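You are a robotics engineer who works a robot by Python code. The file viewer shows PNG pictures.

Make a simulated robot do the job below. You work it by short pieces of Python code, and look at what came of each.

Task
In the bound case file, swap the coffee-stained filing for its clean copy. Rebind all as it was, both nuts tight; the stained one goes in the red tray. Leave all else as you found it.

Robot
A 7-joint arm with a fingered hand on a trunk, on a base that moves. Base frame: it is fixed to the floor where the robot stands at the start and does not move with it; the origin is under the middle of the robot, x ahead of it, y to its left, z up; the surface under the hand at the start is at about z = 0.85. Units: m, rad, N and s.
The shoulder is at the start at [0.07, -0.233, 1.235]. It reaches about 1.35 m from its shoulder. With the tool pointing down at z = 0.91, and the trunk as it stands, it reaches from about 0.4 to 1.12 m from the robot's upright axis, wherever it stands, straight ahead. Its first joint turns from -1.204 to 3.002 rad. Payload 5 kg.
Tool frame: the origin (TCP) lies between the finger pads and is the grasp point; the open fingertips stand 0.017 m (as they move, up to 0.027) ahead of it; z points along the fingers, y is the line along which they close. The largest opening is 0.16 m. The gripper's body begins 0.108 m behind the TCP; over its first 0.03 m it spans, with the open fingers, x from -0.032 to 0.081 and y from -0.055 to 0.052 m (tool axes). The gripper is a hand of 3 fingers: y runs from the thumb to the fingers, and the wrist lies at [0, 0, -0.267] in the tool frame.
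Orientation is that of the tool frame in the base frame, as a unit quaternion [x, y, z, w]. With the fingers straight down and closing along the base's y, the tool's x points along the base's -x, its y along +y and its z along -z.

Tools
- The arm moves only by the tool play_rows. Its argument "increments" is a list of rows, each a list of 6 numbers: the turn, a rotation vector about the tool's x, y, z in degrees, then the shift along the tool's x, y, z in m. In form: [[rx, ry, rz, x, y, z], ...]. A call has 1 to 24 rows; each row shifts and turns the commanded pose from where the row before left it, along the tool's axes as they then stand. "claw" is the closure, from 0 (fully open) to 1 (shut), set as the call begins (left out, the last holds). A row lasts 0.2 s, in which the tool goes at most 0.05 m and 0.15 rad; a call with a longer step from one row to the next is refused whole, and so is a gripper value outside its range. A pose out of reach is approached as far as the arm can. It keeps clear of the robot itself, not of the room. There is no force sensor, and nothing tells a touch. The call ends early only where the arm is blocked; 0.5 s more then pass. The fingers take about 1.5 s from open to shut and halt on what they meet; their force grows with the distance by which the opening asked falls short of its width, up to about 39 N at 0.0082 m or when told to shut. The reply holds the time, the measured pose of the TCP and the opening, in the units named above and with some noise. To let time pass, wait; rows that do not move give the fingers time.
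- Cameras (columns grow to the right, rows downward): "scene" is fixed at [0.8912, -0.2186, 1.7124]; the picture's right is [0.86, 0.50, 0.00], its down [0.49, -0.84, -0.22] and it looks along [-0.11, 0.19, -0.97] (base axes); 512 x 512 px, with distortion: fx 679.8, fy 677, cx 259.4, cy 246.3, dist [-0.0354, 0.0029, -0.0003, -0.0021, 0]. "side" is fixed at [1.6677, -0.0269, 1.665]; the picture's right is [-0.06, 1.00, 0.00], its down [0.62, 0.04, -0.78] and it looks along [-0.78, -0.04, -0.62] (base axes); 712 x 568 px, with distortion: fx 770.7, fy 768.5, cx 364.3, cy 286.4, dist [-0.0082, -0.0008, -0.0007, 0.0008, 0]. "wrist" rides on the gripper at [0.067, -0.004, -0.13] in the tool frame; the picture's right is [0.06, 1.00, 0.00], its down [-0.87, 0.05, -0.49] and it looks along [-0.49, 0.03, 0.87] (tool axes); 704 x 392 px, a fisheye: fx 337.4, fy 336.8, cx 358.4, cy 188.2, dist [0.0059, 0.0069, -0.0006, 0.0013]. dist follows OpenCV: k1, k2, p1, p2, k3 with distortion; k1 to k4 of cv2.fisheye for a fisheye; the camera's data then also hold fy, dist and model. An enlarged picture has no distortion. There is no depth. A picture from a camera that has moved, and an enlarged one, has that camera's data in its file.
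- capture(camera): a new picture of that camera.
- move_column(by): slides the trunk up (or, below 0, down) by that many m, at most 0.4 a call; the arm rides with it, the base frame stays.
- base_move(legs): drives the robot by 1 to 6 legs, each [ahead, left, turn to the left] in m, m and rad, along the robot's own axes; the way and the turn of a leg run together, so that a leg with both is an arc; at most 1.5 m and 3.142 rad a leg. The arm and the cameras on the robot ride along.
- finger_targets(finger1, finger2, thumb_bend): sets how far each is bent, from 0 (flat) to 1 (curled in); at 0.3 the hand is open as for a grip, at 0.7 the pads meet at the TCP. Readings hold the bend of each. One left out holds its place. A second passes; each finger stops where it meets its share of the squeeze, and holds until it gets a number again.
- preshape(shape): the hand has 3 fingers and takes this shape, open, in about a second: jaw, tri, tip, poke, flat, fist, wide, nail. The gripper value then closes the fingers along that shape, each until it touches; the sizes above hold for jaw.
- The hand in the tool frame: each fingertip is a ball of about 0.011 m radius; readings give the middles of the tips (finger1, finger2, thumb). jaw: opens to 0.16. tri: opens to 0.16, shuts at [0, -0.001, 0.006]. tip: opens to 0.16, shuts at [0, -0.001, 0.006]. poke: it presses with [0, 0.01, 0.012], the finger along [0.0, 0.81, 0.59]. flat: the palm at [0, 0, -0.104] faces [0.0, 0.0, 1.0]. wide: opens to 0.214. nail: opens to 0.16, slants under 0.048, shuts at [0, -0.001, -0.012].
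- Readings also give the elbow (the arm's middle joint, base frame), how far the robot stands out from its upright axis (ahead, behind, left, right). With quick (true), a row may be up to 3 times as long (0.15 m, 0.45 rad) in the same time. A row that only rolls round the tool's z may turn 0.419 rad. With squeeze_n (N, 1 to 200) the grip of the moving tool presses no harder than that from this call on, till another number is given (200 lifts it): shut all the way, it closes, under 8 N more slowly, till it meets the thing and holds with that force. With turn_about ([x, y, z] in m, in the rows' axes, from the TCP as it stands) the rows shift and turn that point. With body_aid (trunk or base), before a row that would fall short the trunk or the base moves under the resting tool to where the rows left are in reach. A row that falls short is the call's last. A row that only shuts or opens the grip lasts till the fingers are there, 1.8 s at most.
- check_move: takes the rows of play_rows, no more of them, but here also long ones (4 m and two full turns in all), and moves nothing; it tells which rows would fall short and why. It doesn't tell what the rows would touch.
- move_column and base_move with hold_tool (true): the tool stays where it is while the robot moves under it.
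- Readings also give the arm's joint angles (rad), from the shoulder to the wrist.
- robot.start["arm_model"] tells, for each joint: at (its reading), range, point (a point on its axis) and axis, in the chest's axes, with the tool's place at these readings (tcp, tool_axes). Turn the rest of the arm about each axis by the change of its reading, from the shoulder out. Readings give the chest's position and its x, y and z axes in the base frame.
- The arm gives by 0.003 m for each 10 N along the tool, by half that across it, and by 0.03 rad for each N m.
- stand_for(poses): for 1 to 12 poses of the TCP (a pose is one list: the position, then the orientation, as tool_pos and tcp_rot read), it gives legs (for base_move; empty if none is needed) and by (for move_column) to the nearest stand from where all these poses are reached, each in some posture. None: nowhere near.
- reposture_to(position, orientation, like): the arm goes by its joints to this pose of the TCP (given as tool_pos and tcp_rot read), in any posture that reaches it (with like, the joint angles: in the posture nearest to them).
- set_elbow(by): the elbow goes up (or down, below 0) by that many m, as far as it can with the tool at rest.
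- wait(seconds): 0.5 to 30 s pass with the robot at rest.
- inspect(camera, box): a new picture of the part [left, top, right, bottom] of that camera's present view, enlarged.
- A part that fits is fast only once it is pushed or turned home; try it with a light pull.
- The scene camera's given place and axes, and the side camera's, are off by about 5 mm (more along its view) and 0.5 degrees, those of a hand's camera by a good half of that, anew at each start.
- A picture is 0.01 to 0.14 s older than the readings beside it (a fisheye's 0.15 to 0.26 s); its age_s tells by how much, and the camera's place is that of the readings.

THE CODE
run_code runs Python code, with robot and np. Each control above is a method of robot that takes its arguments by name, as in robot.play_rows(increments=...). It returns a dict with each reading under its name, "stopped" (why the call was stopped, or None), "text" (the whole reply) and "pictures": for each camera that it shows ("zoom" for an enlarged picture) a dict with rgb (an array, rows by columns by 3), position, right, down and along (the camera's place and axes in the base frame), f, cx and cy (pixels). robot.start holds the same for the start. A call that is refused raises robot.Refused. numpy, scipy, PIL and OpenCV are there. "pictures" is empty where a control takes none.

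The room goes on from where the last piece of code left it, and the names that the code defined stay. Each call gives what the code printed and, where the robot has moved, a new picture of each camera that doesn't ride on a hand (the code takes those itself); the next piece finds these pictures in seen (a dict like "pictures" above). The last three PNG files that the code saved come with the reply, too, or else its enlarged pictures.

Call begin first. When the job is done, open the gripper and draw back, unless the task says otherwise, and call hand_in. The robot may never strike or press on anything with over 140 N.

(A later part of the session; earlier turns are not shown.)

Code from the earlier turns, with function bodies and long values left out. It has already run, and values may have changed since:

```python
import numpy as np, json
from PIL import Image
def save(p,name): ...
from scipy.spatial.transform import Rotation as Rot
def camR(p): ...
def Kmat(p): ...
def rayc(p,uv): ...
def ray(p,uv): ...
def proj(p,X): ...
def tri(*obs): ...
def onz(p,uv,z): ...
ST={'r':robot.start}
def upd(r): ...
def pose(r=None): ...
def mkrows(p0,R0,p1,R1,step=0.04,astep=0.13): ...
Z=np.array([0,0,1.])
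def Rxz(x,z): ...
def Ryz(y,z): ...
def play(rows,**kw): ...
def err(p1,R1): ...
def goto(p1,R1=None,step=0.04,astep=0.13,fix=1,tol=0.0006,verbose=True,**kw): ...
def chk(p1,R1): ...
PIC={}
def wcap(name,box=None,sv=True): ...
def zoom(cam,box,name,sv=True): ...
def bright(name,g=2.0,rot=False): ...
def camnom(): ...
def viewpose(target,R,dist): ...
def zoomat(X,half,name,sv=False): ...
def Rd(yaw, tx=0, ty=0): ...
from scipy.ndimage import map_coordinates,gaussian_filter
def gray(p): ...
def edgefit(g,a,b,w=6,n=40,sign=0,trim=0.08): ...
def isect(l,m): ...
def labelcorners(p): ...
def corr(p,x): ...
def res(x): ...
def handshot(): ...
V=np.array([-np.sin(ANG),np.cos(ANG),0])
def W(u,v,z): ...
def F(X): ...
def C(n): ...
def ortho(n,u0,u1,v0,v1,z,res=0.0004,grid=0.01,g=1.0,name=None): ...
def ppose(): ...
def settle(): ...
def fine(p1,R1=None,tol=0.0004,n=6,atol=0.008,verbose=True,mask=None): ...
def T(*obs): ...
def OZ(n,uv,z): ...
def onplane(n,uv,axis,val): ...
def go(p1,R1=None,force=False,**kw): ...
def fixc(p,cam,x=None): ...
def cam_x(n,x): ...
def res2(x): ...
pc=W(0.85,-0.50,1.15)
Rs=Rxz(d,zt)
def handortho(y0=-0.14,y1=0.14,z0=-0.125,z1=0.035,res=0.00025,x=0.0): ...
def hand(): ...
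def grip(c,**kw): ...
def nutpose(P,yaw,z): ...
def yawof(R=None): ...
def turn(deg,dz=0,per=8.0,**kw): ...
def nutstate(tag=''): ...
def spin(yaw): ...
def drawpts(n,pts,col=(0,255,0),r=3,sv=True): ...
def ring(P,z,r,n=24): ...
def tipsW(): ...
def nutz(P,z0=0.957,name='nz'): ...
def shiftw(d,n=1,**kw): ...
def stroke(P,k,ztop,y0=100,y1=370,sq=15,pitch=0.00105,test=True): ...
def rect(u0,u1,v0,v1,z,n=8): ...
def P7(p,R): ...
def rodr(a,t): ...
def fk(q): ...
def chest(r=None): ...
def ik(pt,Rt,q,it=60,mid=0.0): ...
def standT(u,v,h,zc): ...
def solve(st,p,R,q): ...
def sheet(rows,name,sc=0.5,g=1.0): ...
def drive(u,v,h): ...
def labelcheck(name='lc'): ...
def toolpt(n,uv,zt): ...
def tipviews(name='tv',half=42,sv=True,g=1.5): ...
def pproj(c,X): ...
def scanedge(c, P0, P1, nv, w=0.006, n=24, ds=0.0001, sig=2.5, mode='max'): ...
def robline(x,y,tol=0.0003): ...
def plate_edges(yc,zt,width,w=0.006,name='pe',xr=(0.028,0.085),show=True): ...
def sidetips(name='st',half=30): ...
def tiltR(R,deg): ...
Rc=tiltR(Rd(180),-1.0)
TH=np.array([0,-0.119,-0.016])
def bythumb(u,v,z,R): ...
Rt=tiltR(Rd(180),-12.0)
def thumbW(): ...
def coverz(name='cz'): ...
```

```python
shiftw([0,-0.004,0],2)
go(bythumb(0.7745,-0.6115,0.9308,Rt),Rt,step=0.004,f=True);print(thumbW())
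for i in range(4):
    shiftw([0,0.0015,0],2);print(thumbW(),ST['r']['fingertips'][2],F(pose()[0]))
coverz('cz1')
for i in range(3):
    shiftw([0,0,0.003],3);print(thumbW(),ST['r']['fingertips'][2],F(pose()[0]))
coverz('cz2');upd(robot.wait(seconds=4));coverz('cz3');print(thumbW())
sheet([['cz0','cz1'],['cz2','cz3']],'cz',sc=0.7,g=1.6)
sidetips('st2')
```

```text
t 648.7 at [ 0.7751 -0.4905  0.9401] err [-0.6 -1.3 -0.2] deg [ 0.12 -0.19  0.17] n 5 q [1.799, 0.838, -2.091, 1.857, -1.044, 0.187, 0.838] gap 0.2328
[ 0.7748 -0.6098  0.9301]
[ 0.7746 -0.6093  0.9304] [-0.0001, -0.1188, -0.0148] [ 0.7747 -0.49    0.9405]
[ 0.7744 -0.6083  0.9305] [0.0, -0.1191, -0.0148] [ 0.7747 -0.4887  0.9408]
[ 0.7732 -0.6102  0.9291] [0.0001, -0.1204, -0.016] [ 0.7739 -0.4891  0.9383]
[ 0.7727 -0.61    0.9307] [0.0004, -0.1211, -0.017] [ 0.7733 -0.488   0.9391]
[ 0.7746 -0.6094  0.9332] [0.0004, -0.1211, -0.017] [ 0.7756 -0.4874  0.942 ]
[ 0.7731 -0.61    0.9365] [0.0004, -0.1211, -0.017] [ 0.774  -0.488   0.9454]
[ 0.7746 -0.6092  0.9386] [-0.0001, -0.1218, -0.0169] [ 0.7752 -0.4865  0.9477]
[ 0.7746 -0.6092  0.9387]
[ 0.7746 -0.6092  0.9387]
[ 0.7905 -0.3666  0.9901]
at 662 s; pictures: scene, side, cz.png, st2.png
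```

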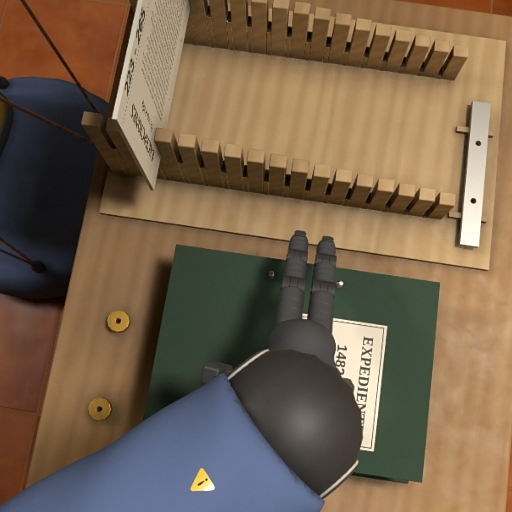

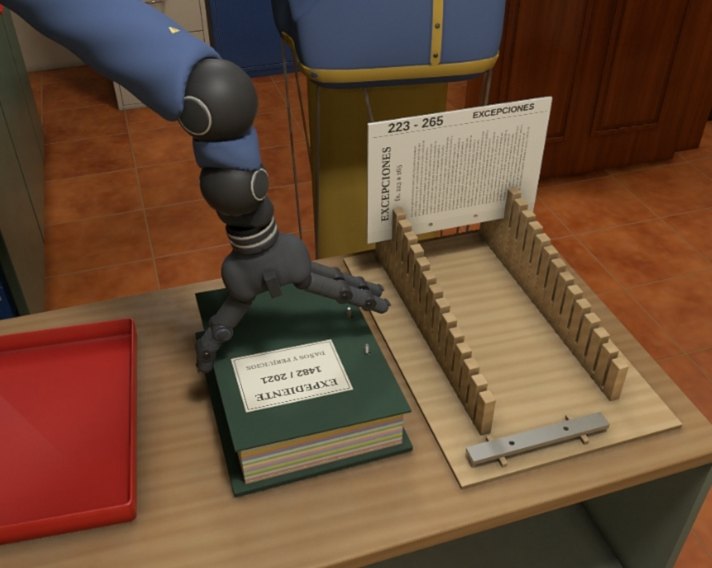

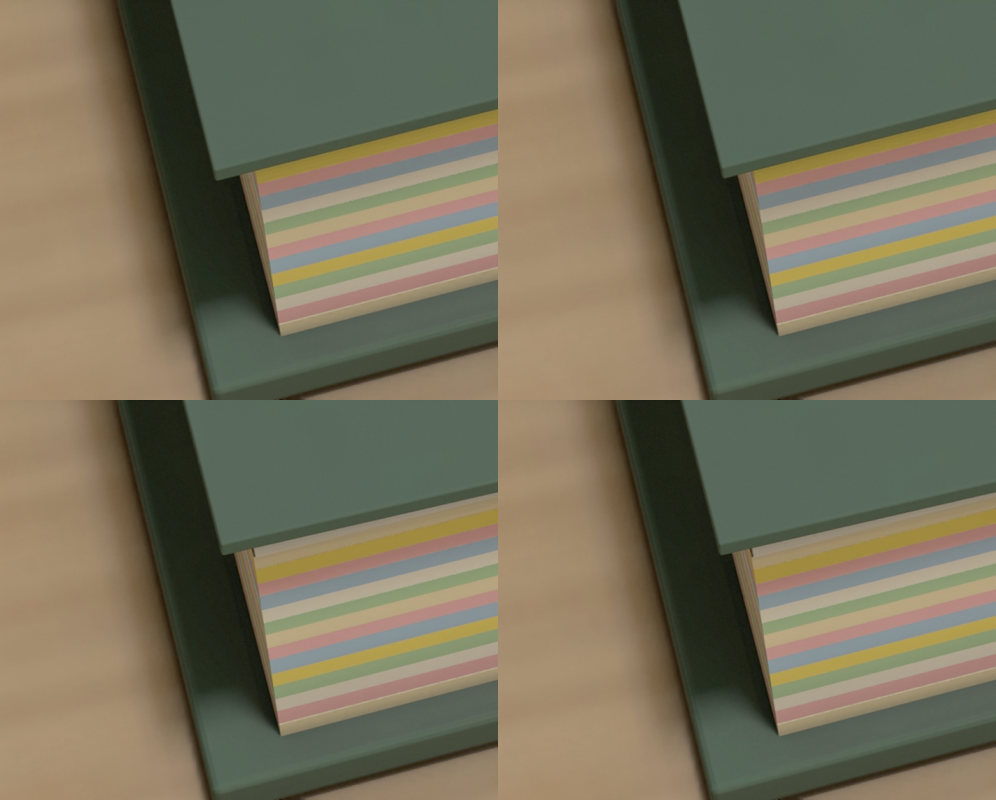

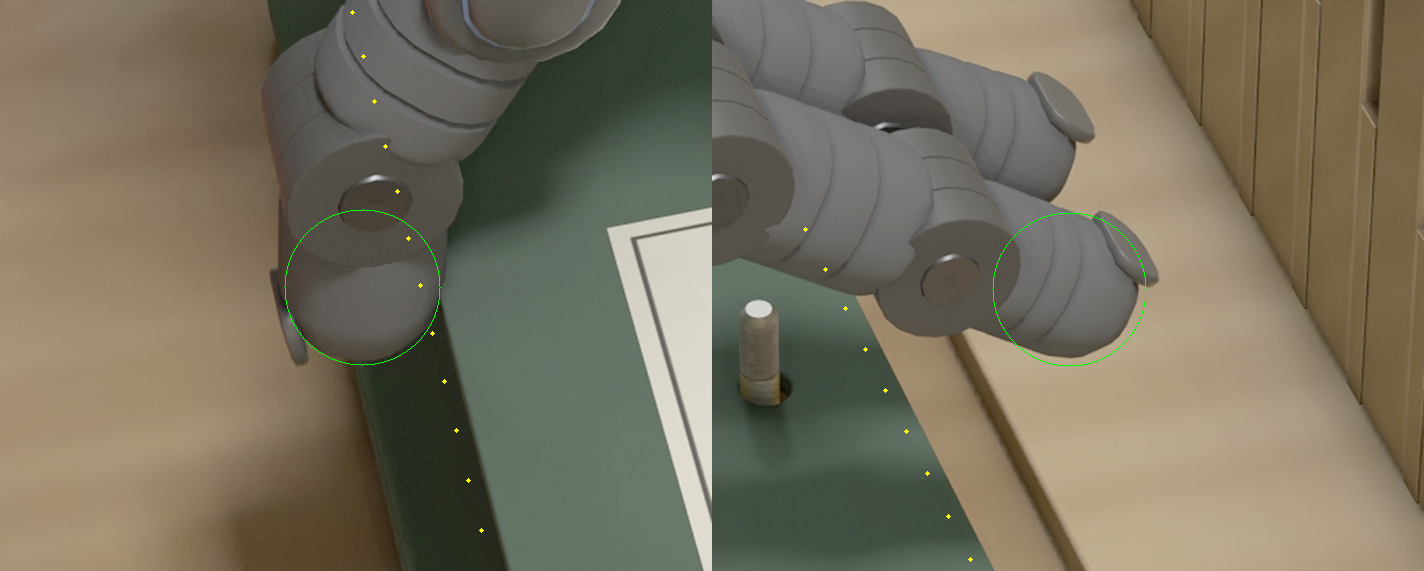

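```python
def edge_v(v0,z,u0=0.84,u1=0.915,cam='side',w=0.004,name='ev'):
    A,Bq=W(u0,v0,z),W(u1,v0,z);uv=proj(C('D0' if cam=='side' else 'S0'),np.array([A,Bq]))
    zoom(cam,[uv[:,0].min()-12,uv[:,1].min()-12,uv[:,0].max()+12,uv[:,1].max()+12],name,False)
    o=scanedge(C(name),A,Bq,V,w=w);x=u0+o[:,0]*(u1-u0);co,m=robline(x,v0+o[:,1]);return np.polyval(co,(u0+u1)/2),np.degrees(co[0]),m.sum()
shiftw([0,0,-0.0055],3);print(thumbW());print('edge',edge_v(-0.376,0.9322))
Rc=tiltR(Rd(180),-1.3)
n=8;rows=[[10.7/n,0,0,0,0,0]]*n
play(rows,turn_about=[0,-0.121,-0.0165]);settle();print(thumbW(),np.degrees(np.arcsin(F(ppose()[1][:,1])[2])));hand()
print('edge',edge_v(-0.376,0.9322))
sidetips('st2');tipviews()
```

```text
[ 0.7744 -0.6095  0.9345]
edge (np.float64(-0.37444645344171495), np.float64(0.2125977397380772), np.int64(24))
[ 0.7746 -0.6097  0.9327] 1.2666370128539375
fingers gap 0.2348 bend [0.0, 0.0, 0.0] tips [[0.0154, 0.1285, -0.0184], [-0.0146, 0.1262, -0.0162], [-0.0001, -0.1218, -0.0169]]
edge (np.float64(-0.3745234241297166), np.float64(0.16869163640833365), np.int64(24))
[ 0.7746 -0.6097  0.9327]
[ 0.7894 -0.3617  0.9375]
at 666 s; pictures: scene, side, st2.png, tv.png
```

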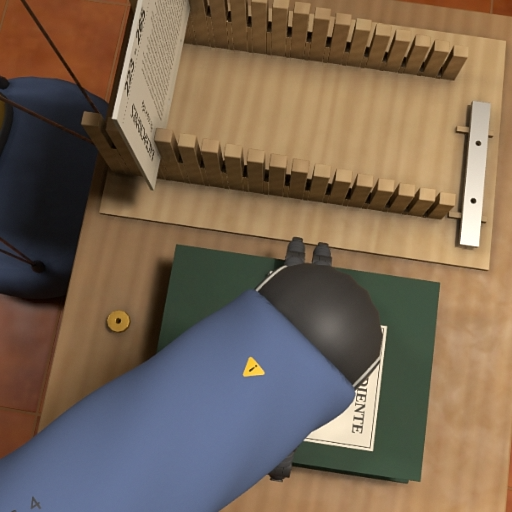

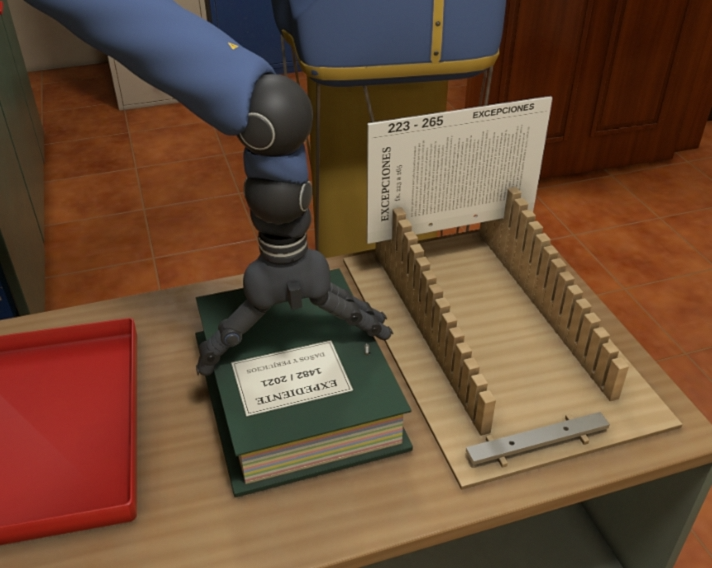

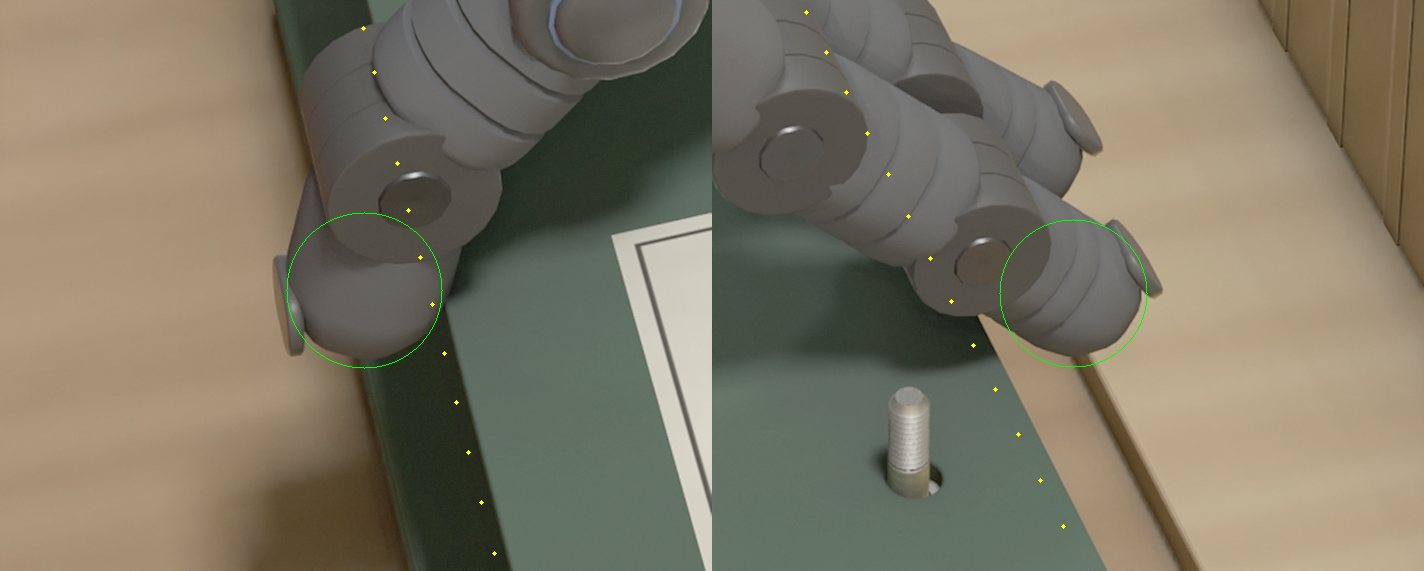

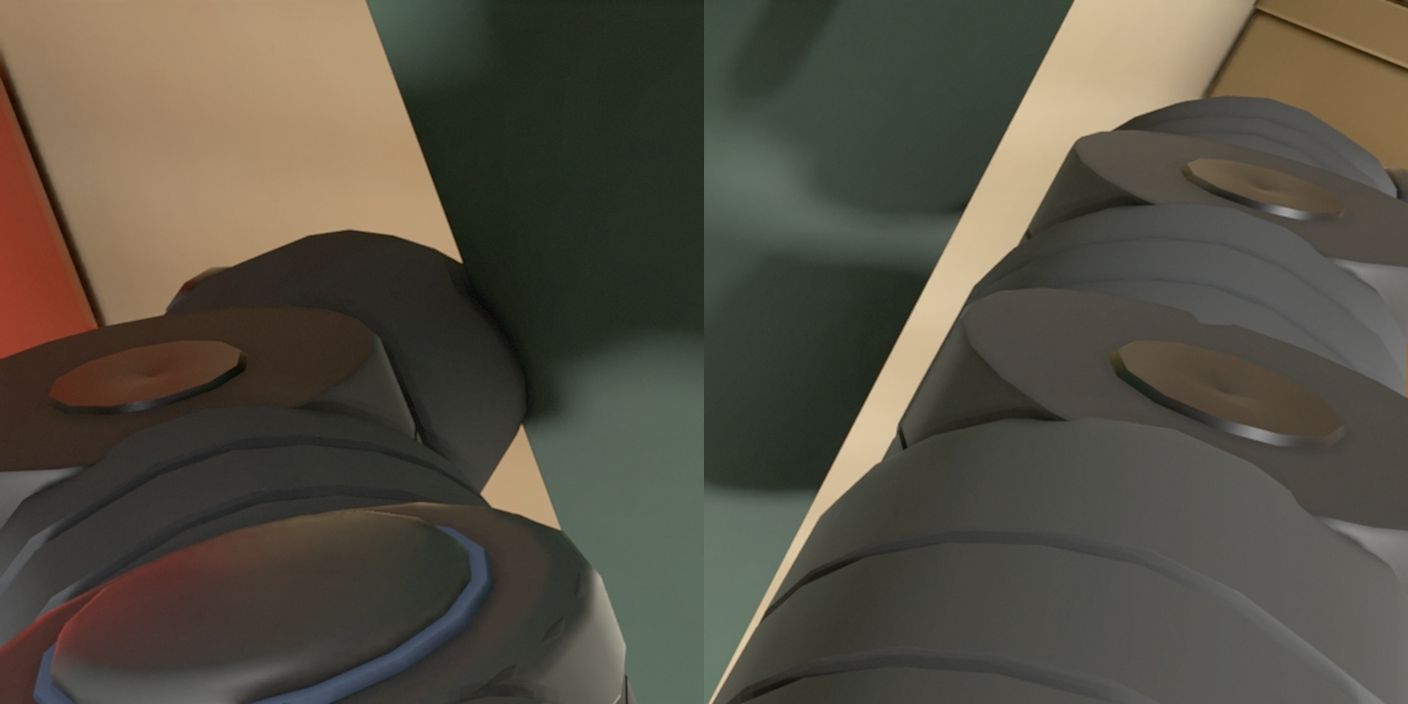

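```python
shiftw([0,0,-0.001],1,squeeze_n=16);print(thumbW())
upd(robot.finger_targets(finger1=0.3,finger2=0.3));settle();hand();print(thumbW(),F(pose()[0]))
print('edge',edge_v(-0.376,0.9322))
settle();hand();print('edge',edge_v(-0.376,0.9322))
sidetips('st2');tipviews()
```

```text
[ 0.7746 -0.6097  0.9325]
fingers gap 0.2269 bend [0.08, 0.05, 0.0] tips [[0.0144, 0.1179, -0.0098], [-0.0146, 0.119, -0.0103], [0.0008, -0.1228, -0.019]]
[ 0.7732 -0.6067  0.9352] [ 0.7743 -0.4833  0.921 ]
edge (np.float64(-0.37466038167938165), np.float64(0.19266404552847555), np.int64(24))
fingers gap 0.2268 bend [0.08, 0.05, 0.0] tips [[0.0144, 0.1179, -0.0098], [-0.0146, 0.119, -0.0103], [0.0008, -0.1228, -0.019]]
edge (np.float64(-0.3746813783728927), np.float64(0.1933893236401952), np.int64(24))
[ 0.7732 -0.6067  0.9352]
[ 0.7891 -0.3648  0.936 ]
at 669 s; pictures: scene, side, st2.png, tv.png
```

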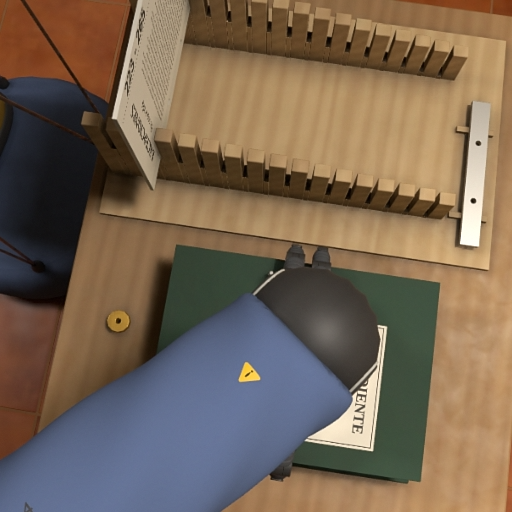

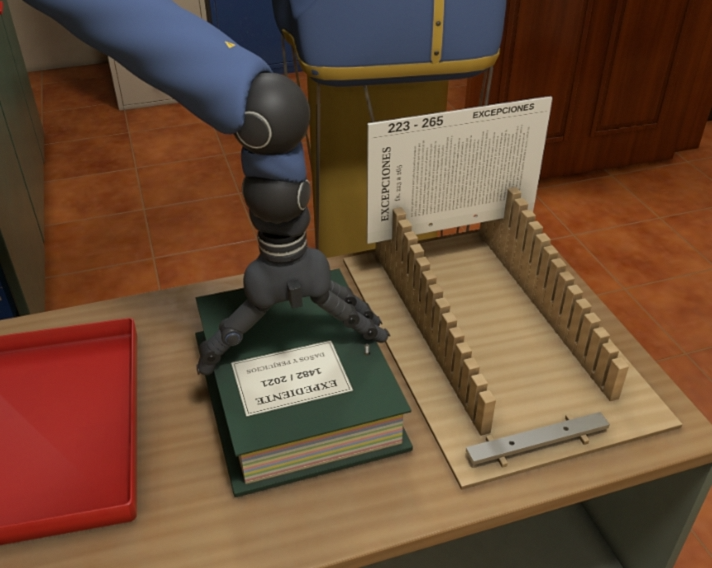

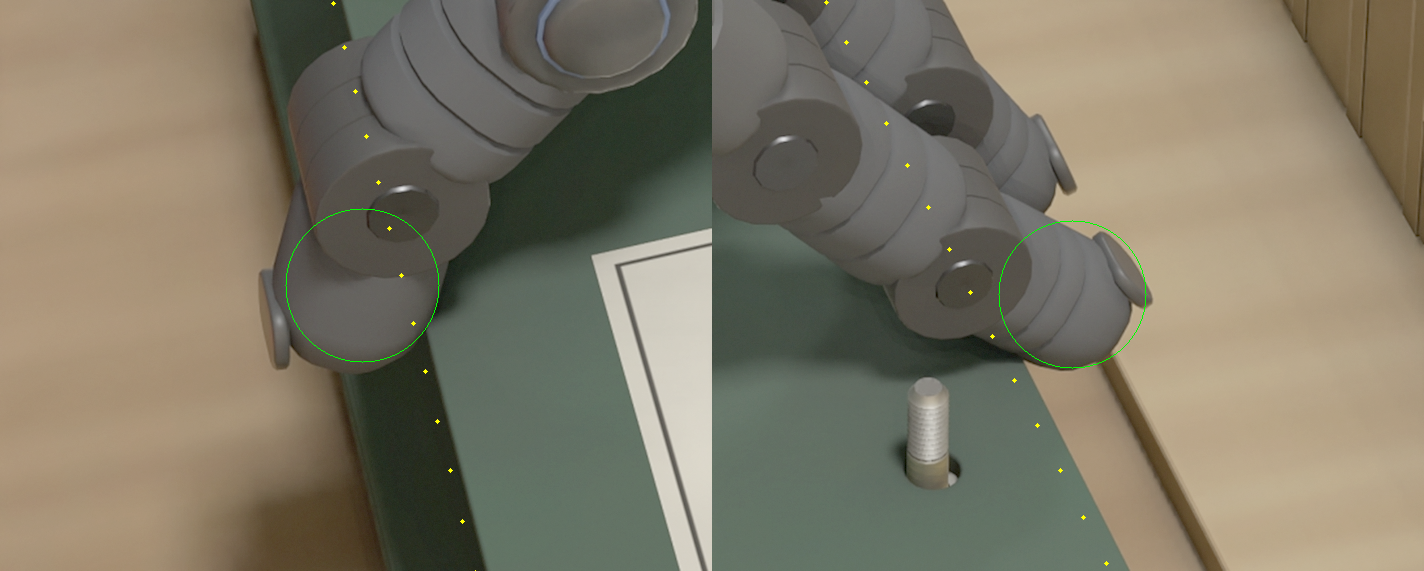

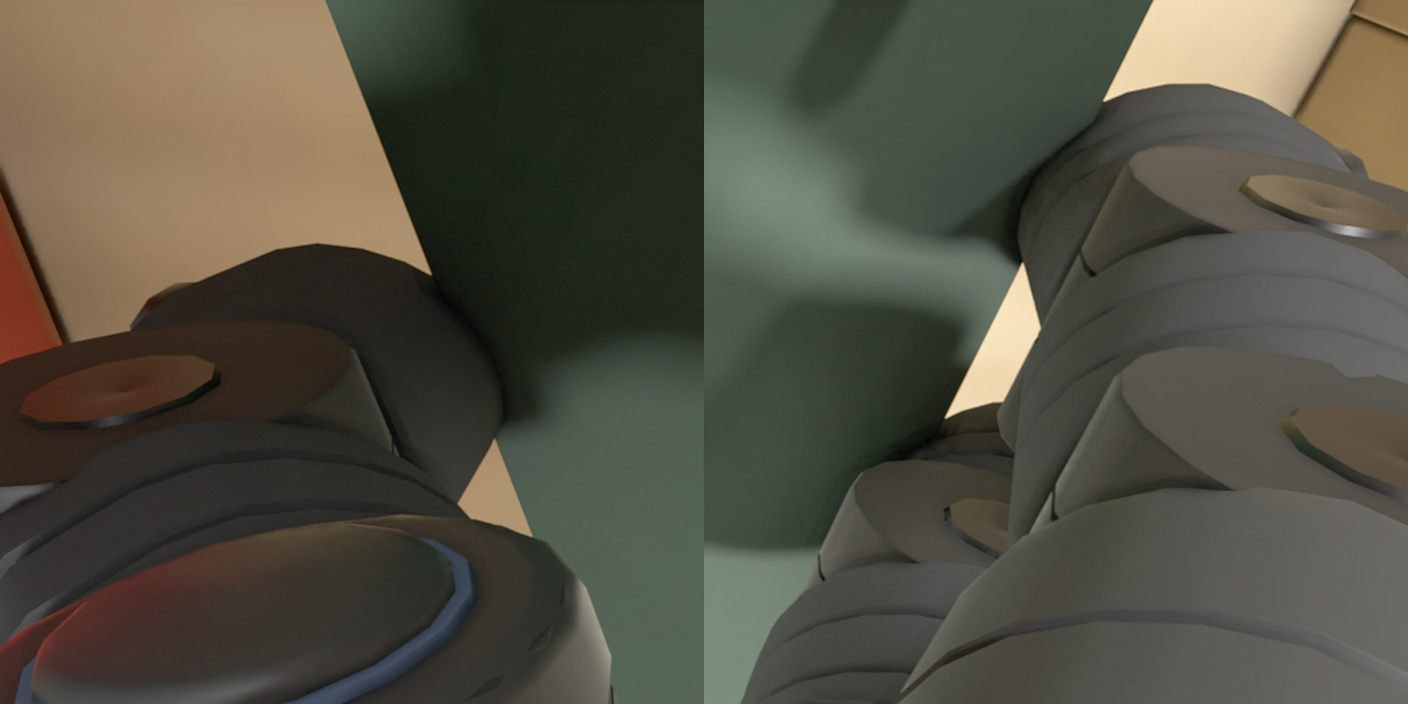

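```python
for i in range(3):
    shiftw([0,-0.0007 if i==0 else 0,0.003],3);hand();print(F(pose()[0]))
    plate_edges(-0.002,-0.010,0.225,show=False)
sidetips('st2');zoom('side',[170,280,430,490],'g3')
```

```text
fingers gap 0.2254 bend [0.09, 0.06, 0.0] tips [[0.0151, 0.1165, -0.0094], [-0.0155, 0.1186, -0.0089], [0.0, -0.1235, -0.0183]]
[ 0.7751 -0.4862  0.924 ]
plate: yc -0.0057 ztop -0.0082 yaw -0.13 deg, conv 1.11 deg, inl 24 24  => world ctr [ 0.7751 -0.4921  0.932 ]
fingers gap 0.2222 bend [0.1, 0.08, 0.0] tips [[0.0149, 0.1156, -0.0081], [-0.0149, 0.1156, -0.008], [-0.0002, -0.1206, -0.0167]]
[ 0.7743 -0.4859  0.9275]
plate: yc 0.0014 ztop -0.0107 yaw -1.35 deg, conv -1.35 deg, inl 24 6  => world ctr [ 0.7742 -0.4847  0.9382]
fingers gap 0.2186 bend [0.12, 0.09, 0.0] tips [[0.016, 0.1135, -0.0075], [-0.0159, 0.1151, -0.0061], [-0.0005, -0.1192, -0.0144]]
[ 0.7748 -0.4854  0.9298]
plate: yc 0.0022 ztop -0.0116 yaw -0.31 deg, conv 0.62 deg, inl 24 21  => world ctr [ 0.7748 -0.4836  0.9414]
[ 0.775  -0.605   0.9408]
[ 0.791  -0.3706  0.9392]
at 673 s; pictures: scene, side, st2.png, g3.png
```

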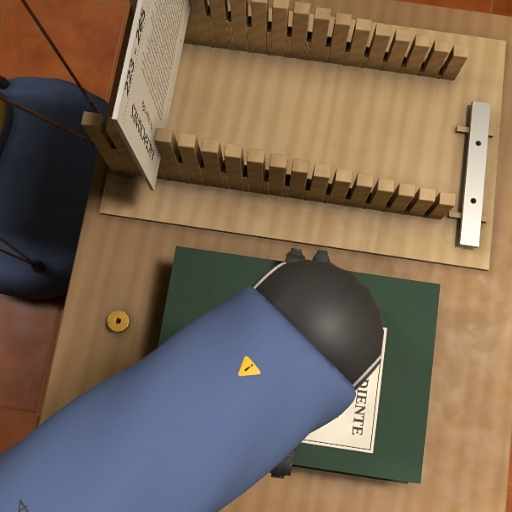

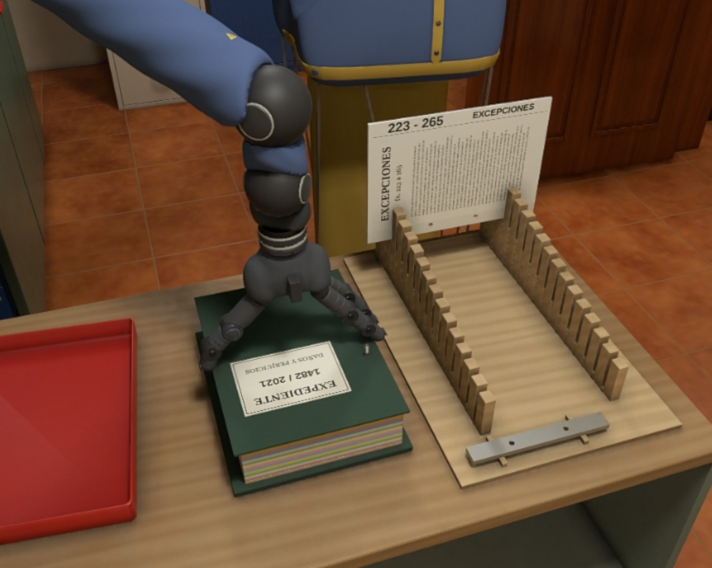

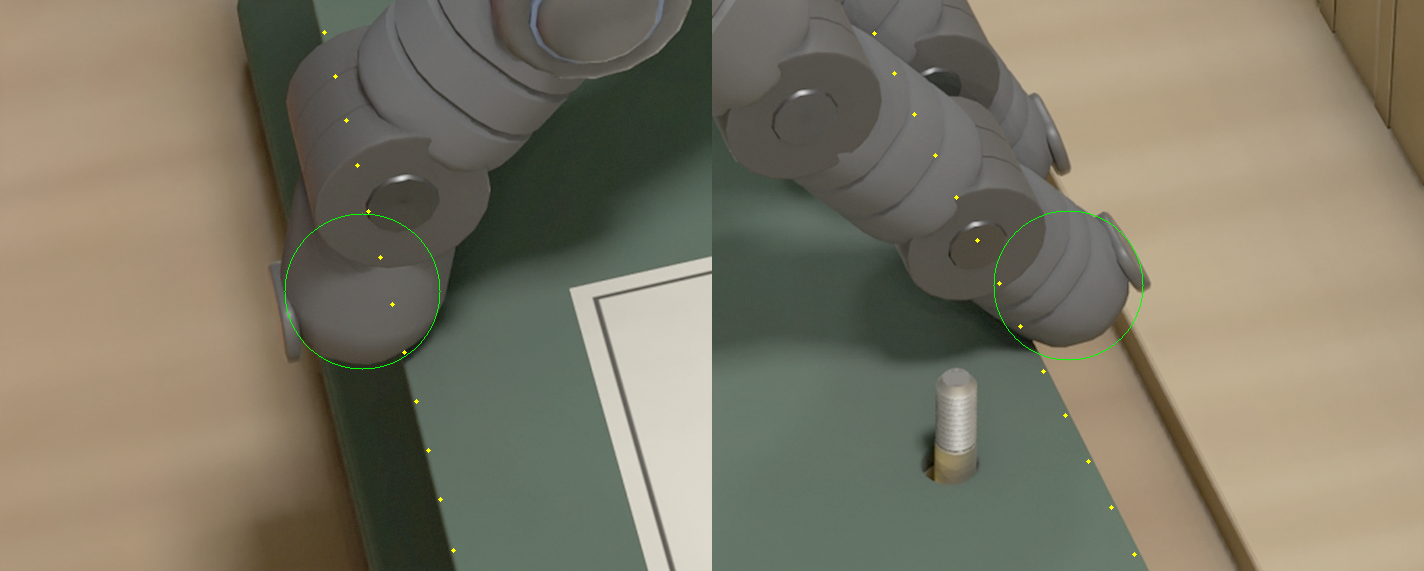

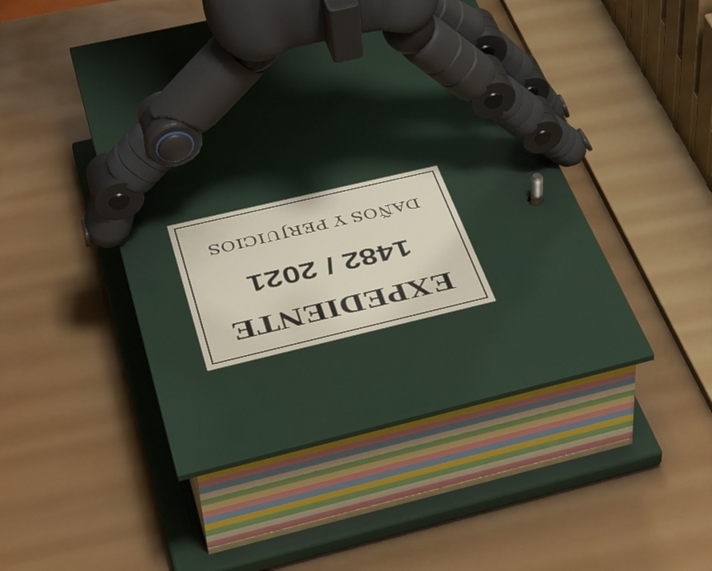

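```python
upd(robot.finger_targets(finger1=0,finger2=0));shiftw([0,0,0.03],3)
upd(robot.preshape(shape='wide'));upd(robot.finger_targets(finger1=0.8,finger2=0.8));upd(robot.wait(seconds=2.5));hand()
def coverlift():
    # height of the cover's far edge near the fore-edge corner, from the side camera
    A,Bq=W(0.9295,-0.595,0.9322),W(0.9295,-0.56,0.9322);zoom('side',[205,415,285,485],'cl',False)
    o=scanedge(C('cl'),A+[0,0,0.004],Bq+[0,0,0.004],Z,w=0.014,n=8);return np.round(np.median(o[:,1])*1e3+4+3,1)
print('lift',coverlift())
go(bythumb(0.7745,-0.62,0.965,Rt),Rt)
go(bythumb(0.7745,-0.614,0.9305,Rt),Rt,step=0.01,f=True);print(thumbW())
for i in range(8):
    shiftw([0,0.0015,0],2);print(thumbW(),ST['r']['fingertips'][2])
    if ST['r']['fingertips'][2][1]<-0.1208:break
for i in range(3):
    shiftw([0,0,0.003],3);print(thumbW(),ST['r']['fingertips'][2],coverlift())
save(PIC['cl'],'cl.png')
```

```text
fingers gap 0.103 bend [0.76, 0.76, 0.0] tips [[0.0144, -0.0025, -0.0016], [-0.0156, -0.001, -0.0033], [-0.0001, -0.1192, -0.0154]]
lift -1.4
t 681.2 at [ 0.7729 -0.5028  0.9735] err [1.6 2.5 0.6] deg [-0.05  0.01 -0.34] q [1.834, 0.86, -2.072, 1.864, -1.084, 0.216, 0.817] gap 0.0964
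t 688.8 at [ 0.7752 -0.4942  0.9391] err [-0.7 -0.1  0.5] deg [-0.18 -0.04  0.12] n 5 q [1.789, 0.843, -2.087, 1.852, -1.04, 0.183, 0.826] gap 0.0963
[ 0.7749 -0.614   0.9307]
[ 0.7738 -0.612   0.9295] [0.0001, -0.1189, -0.0171]
[ 0.7739 -0.6109  0.9302] [0.0001, -0.1189, -0.0171]
[ 0.7735 -0.6095  0.9287] [0.0001, -0.1189, -0.0171]
[ 0.7761 -0.6085  0.9282] [-0.0003, -0.1196, -0.0158]
[ 0.7745 -0.6085  0.9274] [-0.0004, -0.1196, -0.017]
[ 0.7756 -0.6103  0.9291] [-0.0007, -0.1215, -0.0178]
[ 0.7731 -0.6094  0.9323] [0.0003, -0.1209, -0.0185] 0.8
[ 0.7743 -0.608   0.9366] [0.0003, -0.1209, -0.0185] 3.9
[ 0.7745 -0.609   0.9395] [0.0003, -0.1209, -0.0185] 6.2
at 700 s; pictures: scene, side, cl.png
```

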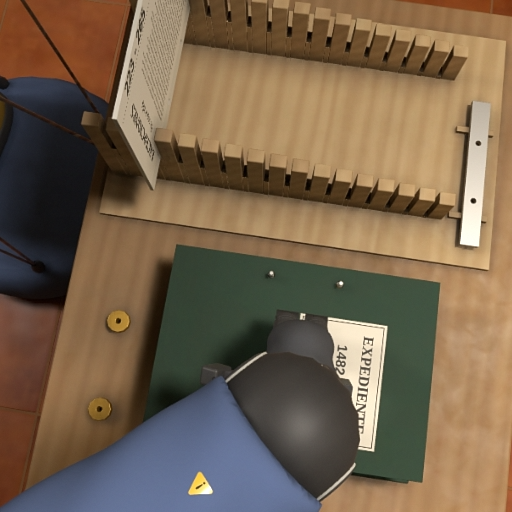

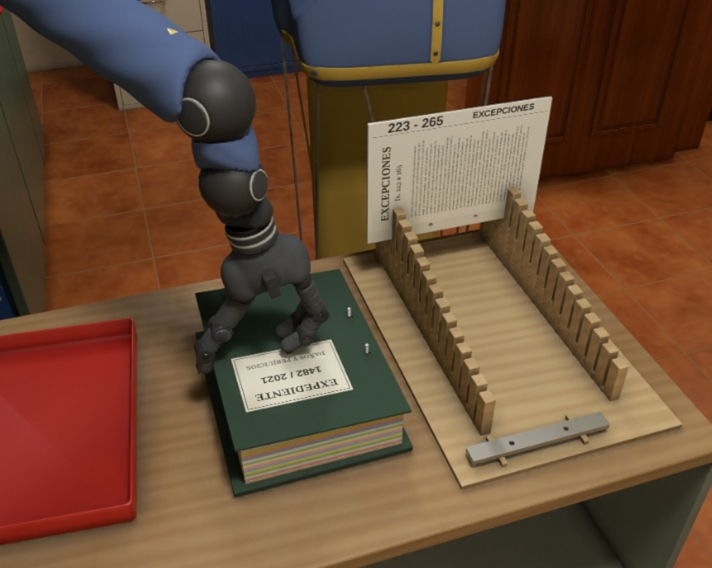

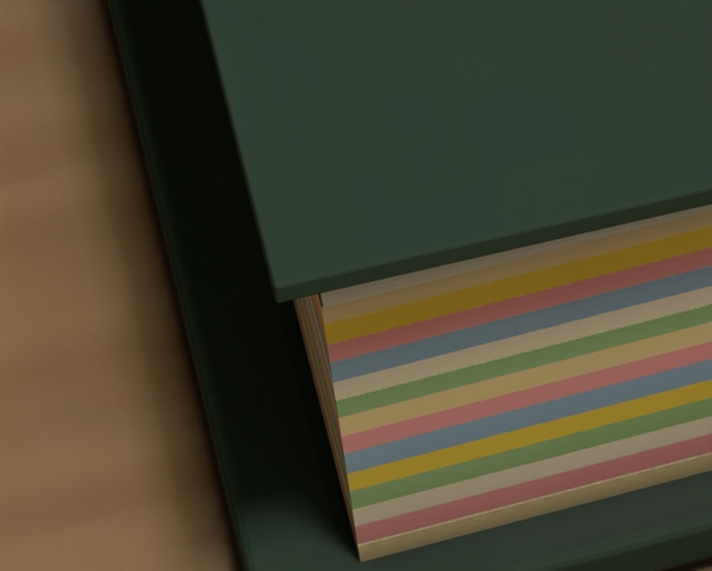

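```python
def rollthumb(deg,dv=0,dz=0,per=3.0):
    n=int(np.ceil(abs(deg)/per));t=[float(x) for x in ST['r']['fingertips'][2]];t[0]=0.0
    R=ppose()[1];rows=[]
    for i in range(n):
        rows.append([deg/n,0,0]+[float(x) for x in R.T@W(0,dv/n,dz/n)]);R=tiltR(R,deg/n)
    r=play(rows,turn_about=t);settle();return r
def tilt(): return round(float(np.degrees(np.arcsin(F(ppose()[1][:,1])[2]))),1)
print(chk(bythumb(0.7745,-0.61,0.94,tiltR(Rd(180),-45)),tiltR(Rd(180),-45)).split('\n')[0])
for i in range(3):
    rollthumb(-10,dv=0.0003*i);print(tilt(),thumbW(),ST['r']['fingertips'][2],coverlift())
print(F(ST['r']['elbow']),ST['r']['joint angles'])
sidetips('st2')
```

```text
every row is in reach
21.8 [ 0.7745 -0.6091  0.9382] [0.0, -0.1222, -0.0177] 7.7
31.7 [ 0.7746 -0.6105  0.9416] [0.0003, -0.1216, -0.0187] 7.6
41.7 [ 0.7737 -0.6097  0.9399] [0.0003, -0.1216, -0.0187] 7.6
[ 0.3601 -0.8631  1.4141] [1.726, 1.042, -1.979, 1.745, -0.862, 0.635, 0.672]
[ 0.7737 -0.6097  0.9399]
[ 0.7895 -0.52    1.0087]
at 705 s; pictures: scene, side, st2.png
```

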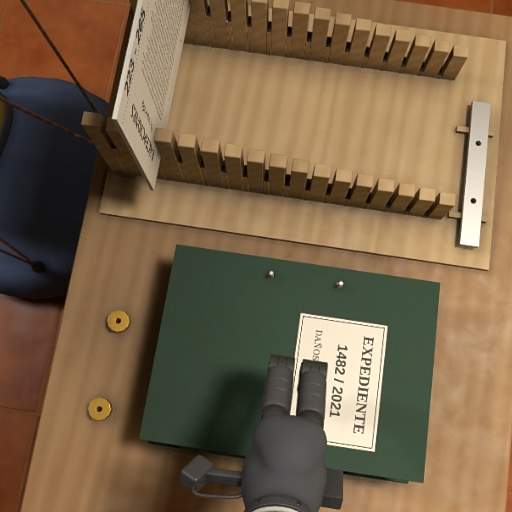

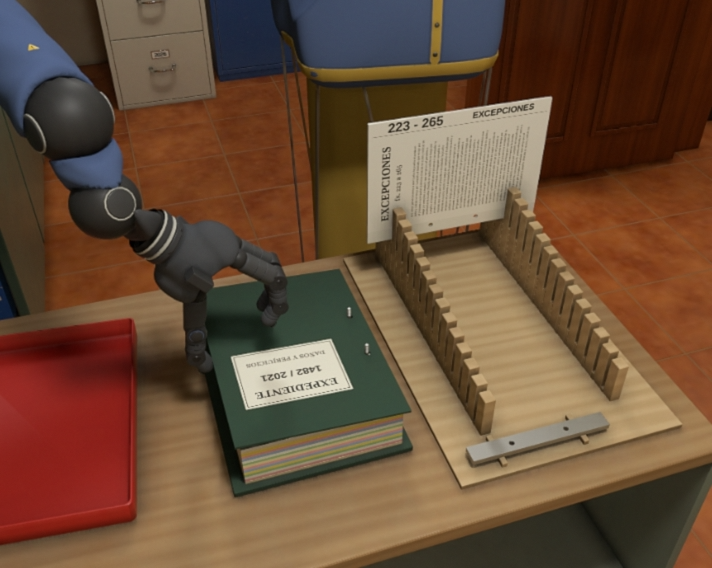

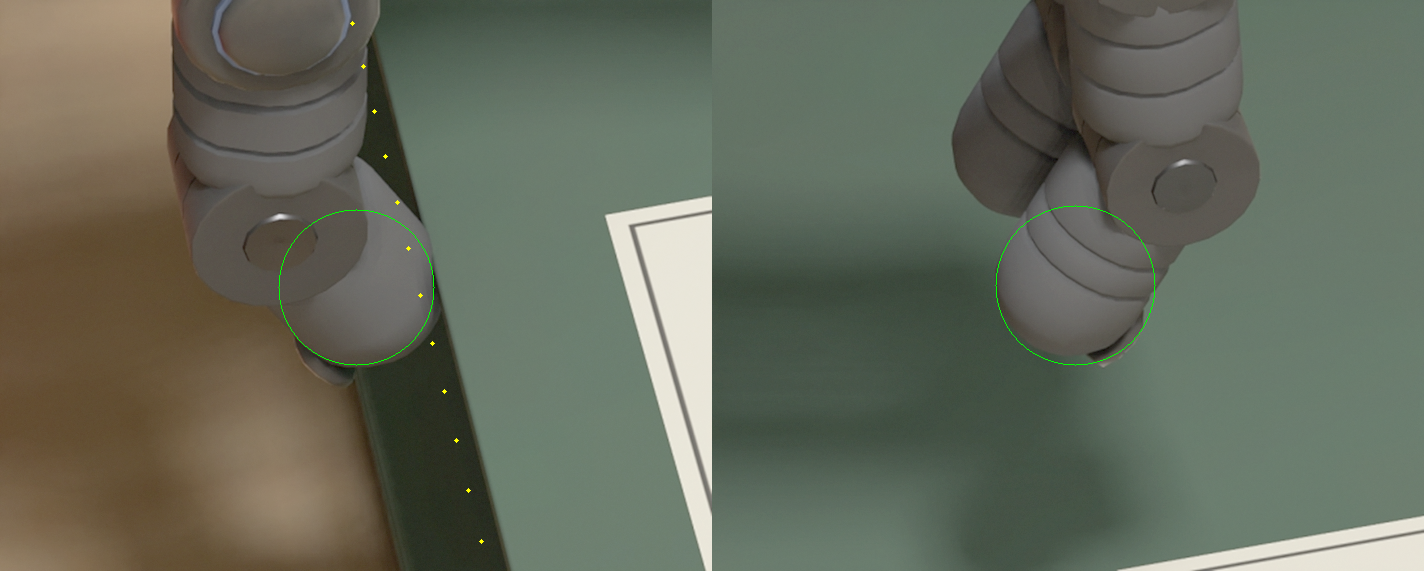

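```python
def coverlift():
    zoom('side',[205,395,305,475],'cl',False);c=C('cl');a=np.asarray(c['rgb']).astype(float);out=[]
    for v in np.linspace(-0.585,-0.565,5):
        zs=np.arange(0.975,0.92,-0.0002);q=pproj(c,np.array([W(0.9295,v,z) for z in zs]))
        r_=map_coordinates(a[...,0],[q[:,1],q[:,0]],order=1);g_=map_coordinates(a[...,1],[q[:,1],q[:,0]],order=1)
        k=np.where((r_>0.95*g_)&(r_>35))[0];out.append(zs[k[0]] if len(k) else np.nan)
    return round((np.nanmedian(out)-0.9292)*1e3/0.88,1)
print('lift',coverlift())
R42=ppose()[1]
shiftw([0,0,-0.012],4);print(thumbW(),coverlift())
shiftw([0,-0.008,0],3);print(thumbW(),coverlift())
TH=np.array([0,-0.119,-0.016])
go(bythumb(0.7745,-0.613,0.9305,R42),R42,step=0.01,f=True);print(thumbW())
for i in range(8):
    shiftw([0,0.0015,0],2);print(thumbW(),ST['r']['fingertips'][2])
    t=np.array(ST['r']['fingertips'][2])
    if i>=4:break
for i in range(4):
    shiftw([0,0,0.004],3);print(thumbW(),ST['r']['fingertips'][2],coverlift())
for i in range(7):
    rollthumb(5,dv=0.0002*i);cl=coverlift();print(tilt(),thumbW(),ST['r']['fingertips'][2],cl,'edge-centre mm %.1f'%(932.2+cl-thumbW()[2]*1e3))
    if cl<2:break
```

```text
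lift 9.1
[ 0.7735 -0.6087  0.928 ] 0.9
[ 0.7745 -0.6125  0.927 ] -0.9
t 710.9 at [ 0.7752 -0.5138  0.9976] err [-0.1  0.3  0.1] deg [ 0.19  0.1  -0.06] n 1 q [1.744, 1.04, -2.016, 1.735, -0.845, 0.644, 0.663] gap 0.0963
[ 0.775  -0.6131  0.9305]
[ 0.7742 -0.6116  0.931 ] [-0.0002, -0.1189, -0.0155]
[ 0.774  -0.61    0.9302] [-0.0002, -0.1189, -0.0155]
[ 0.7744 -0.6089  0.9309] [0.0004, -0.1199, -0.0158]
[ 0.7749 -0.6093  0.9307] [0.0005, -0.1203, -0.0167]
[ 0.7762 -0.6099  0.9302] [-0.001, -0.1215, -0.017]
[ 0.7747 -0.61    0.9368] [-0.0002, -0.1207, -0.0184] 3.0
[ 0.7737 -0.6083  0.9397] [-0.0002, -0.1207, -0.0184] 5.7
[ 0.7746 -0.6092  0.9453] [-0.0002, -0.1207, -0.0184] 8.9
[ 0.7745 -0.6099  0.9481] [-0.0002, -0.1207, -0.0184] 8.9
36.5 [ 0.774  -0.6046  0.947 ] [-0.0001, -0.1188, -0.0161] -1.1 edge-centre mm -15.9
at 724 s; pictures: scene, side, 1626_zoom.png, 1631_zoom.png, 1635_zoom.png
```

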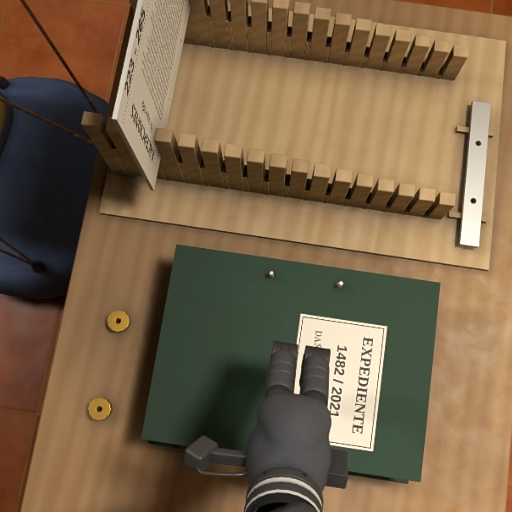

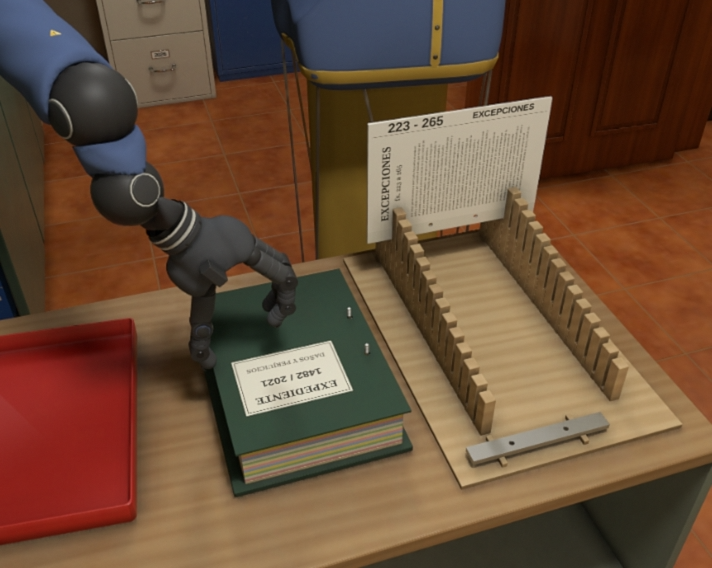

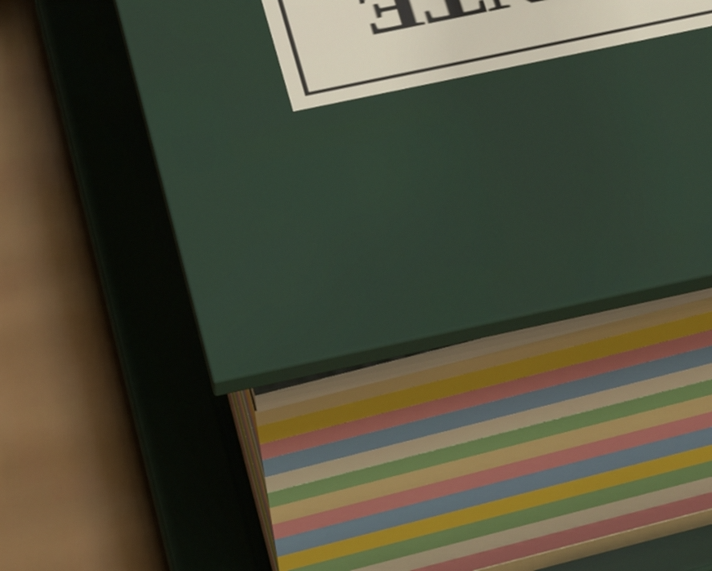

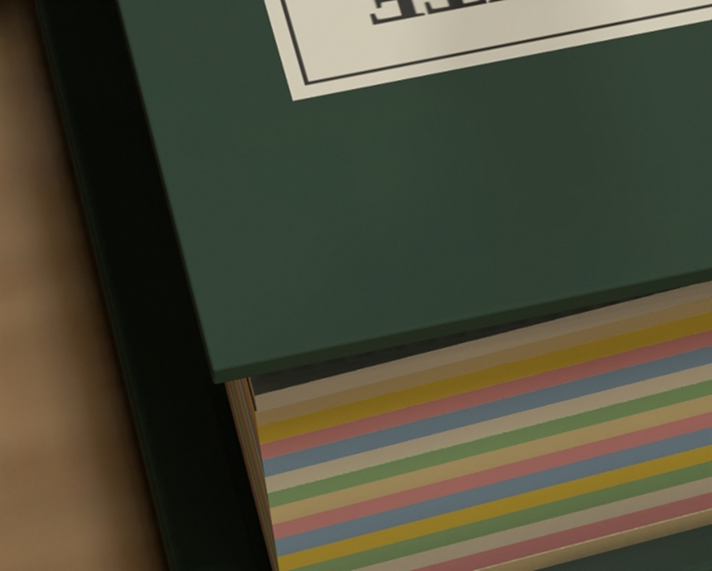

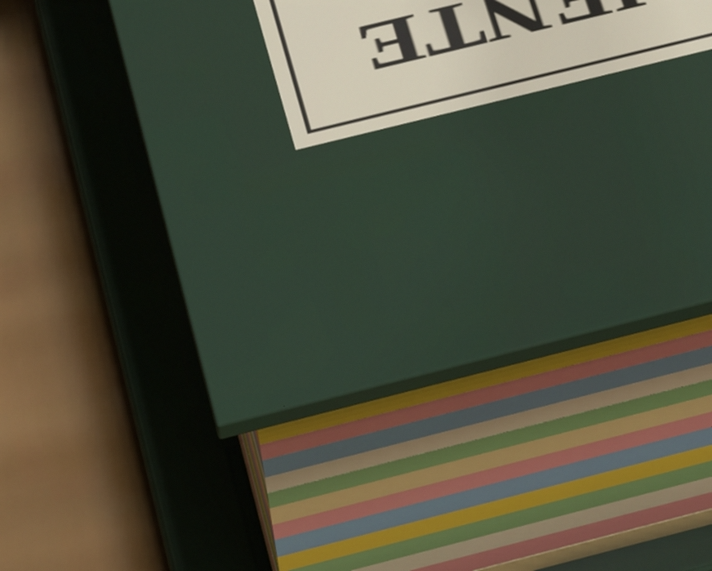

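```python
shiftw([0,-0.02,0.05],3)
go(W(0.80,-0.52,1.12),Rd(180))
upd(robot.preshape(shape='jaw'))
go(pc,Rs)
upd(robot.preshape(shape='flat'));settle();hand();ims=[handortho(-0.11,0.07,-0.125,0.04,res=0.0003)]
play([[0,0,0,0,0,0]],squeeze_n=15)
for b in(0.5,0.8,1.0):
    upd(robot.finger_targets(thumb_bend=b));upd(robot.wait(seconds=2));hand();ims.append(handortho(-0.11,0.07,-0.125,0.04,res=0.0003))
Image.fromarray(np.vstack([np.hstack(ims[:2]),np.hstack(ims[2:])])).save('h2.png')
```

```text
t 728.2 at [ 0.8009 -0.5171  1.1203] err [-0.9 -2.9 -0.3] deg [-0.34  0.06  0.24] q [2.086, 0.737, -2.119, 1.847, -1.288, 0.307, 0.881] gap 0.0963
t 732.0 at [ 0.8506 -0.5014  1.1498] err [-0.6  1.4  0.2] deg [ 0.25 -0.23 -0.29] q [2.1, 0.836, -2.1, 2.145, -1.101, -0.384, 1.253] gap 0.1601
flat gap 0.0 bend [0.54, 0.55, 0.19] tips [[0.0148, 0.0324, 0.0199], [-0.0148, 0.0307, 0.0204], [0.0003, 0.0262, 0.0023]]
fingers gap 0.0311 bend [0.6, 0.64, 0.35] tips [[0.0158, 0.0184, 0.0188], [-0.0149, 0.0117, 0.0176], [0.0002, -0.0247, 0.012]]
fingers gap 0.0186 bend [0.6, 0.63, 0.8] tips [[0.0158, 0.0184, 0.0188], [-0.0154, 0.0133, 0.0187], [-0.0006, 0.0038, -0.0074]]
fingers gap 0.0172 bend [0.57, 0.59, 0.97] tips [[0.0158, 0.0249, 0.0202], [-0.0149, 0.0208, 0.0189], [0.0004, 0.0151, -0.007]]
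at 744 s; pictures: scene, side, h2.png
```

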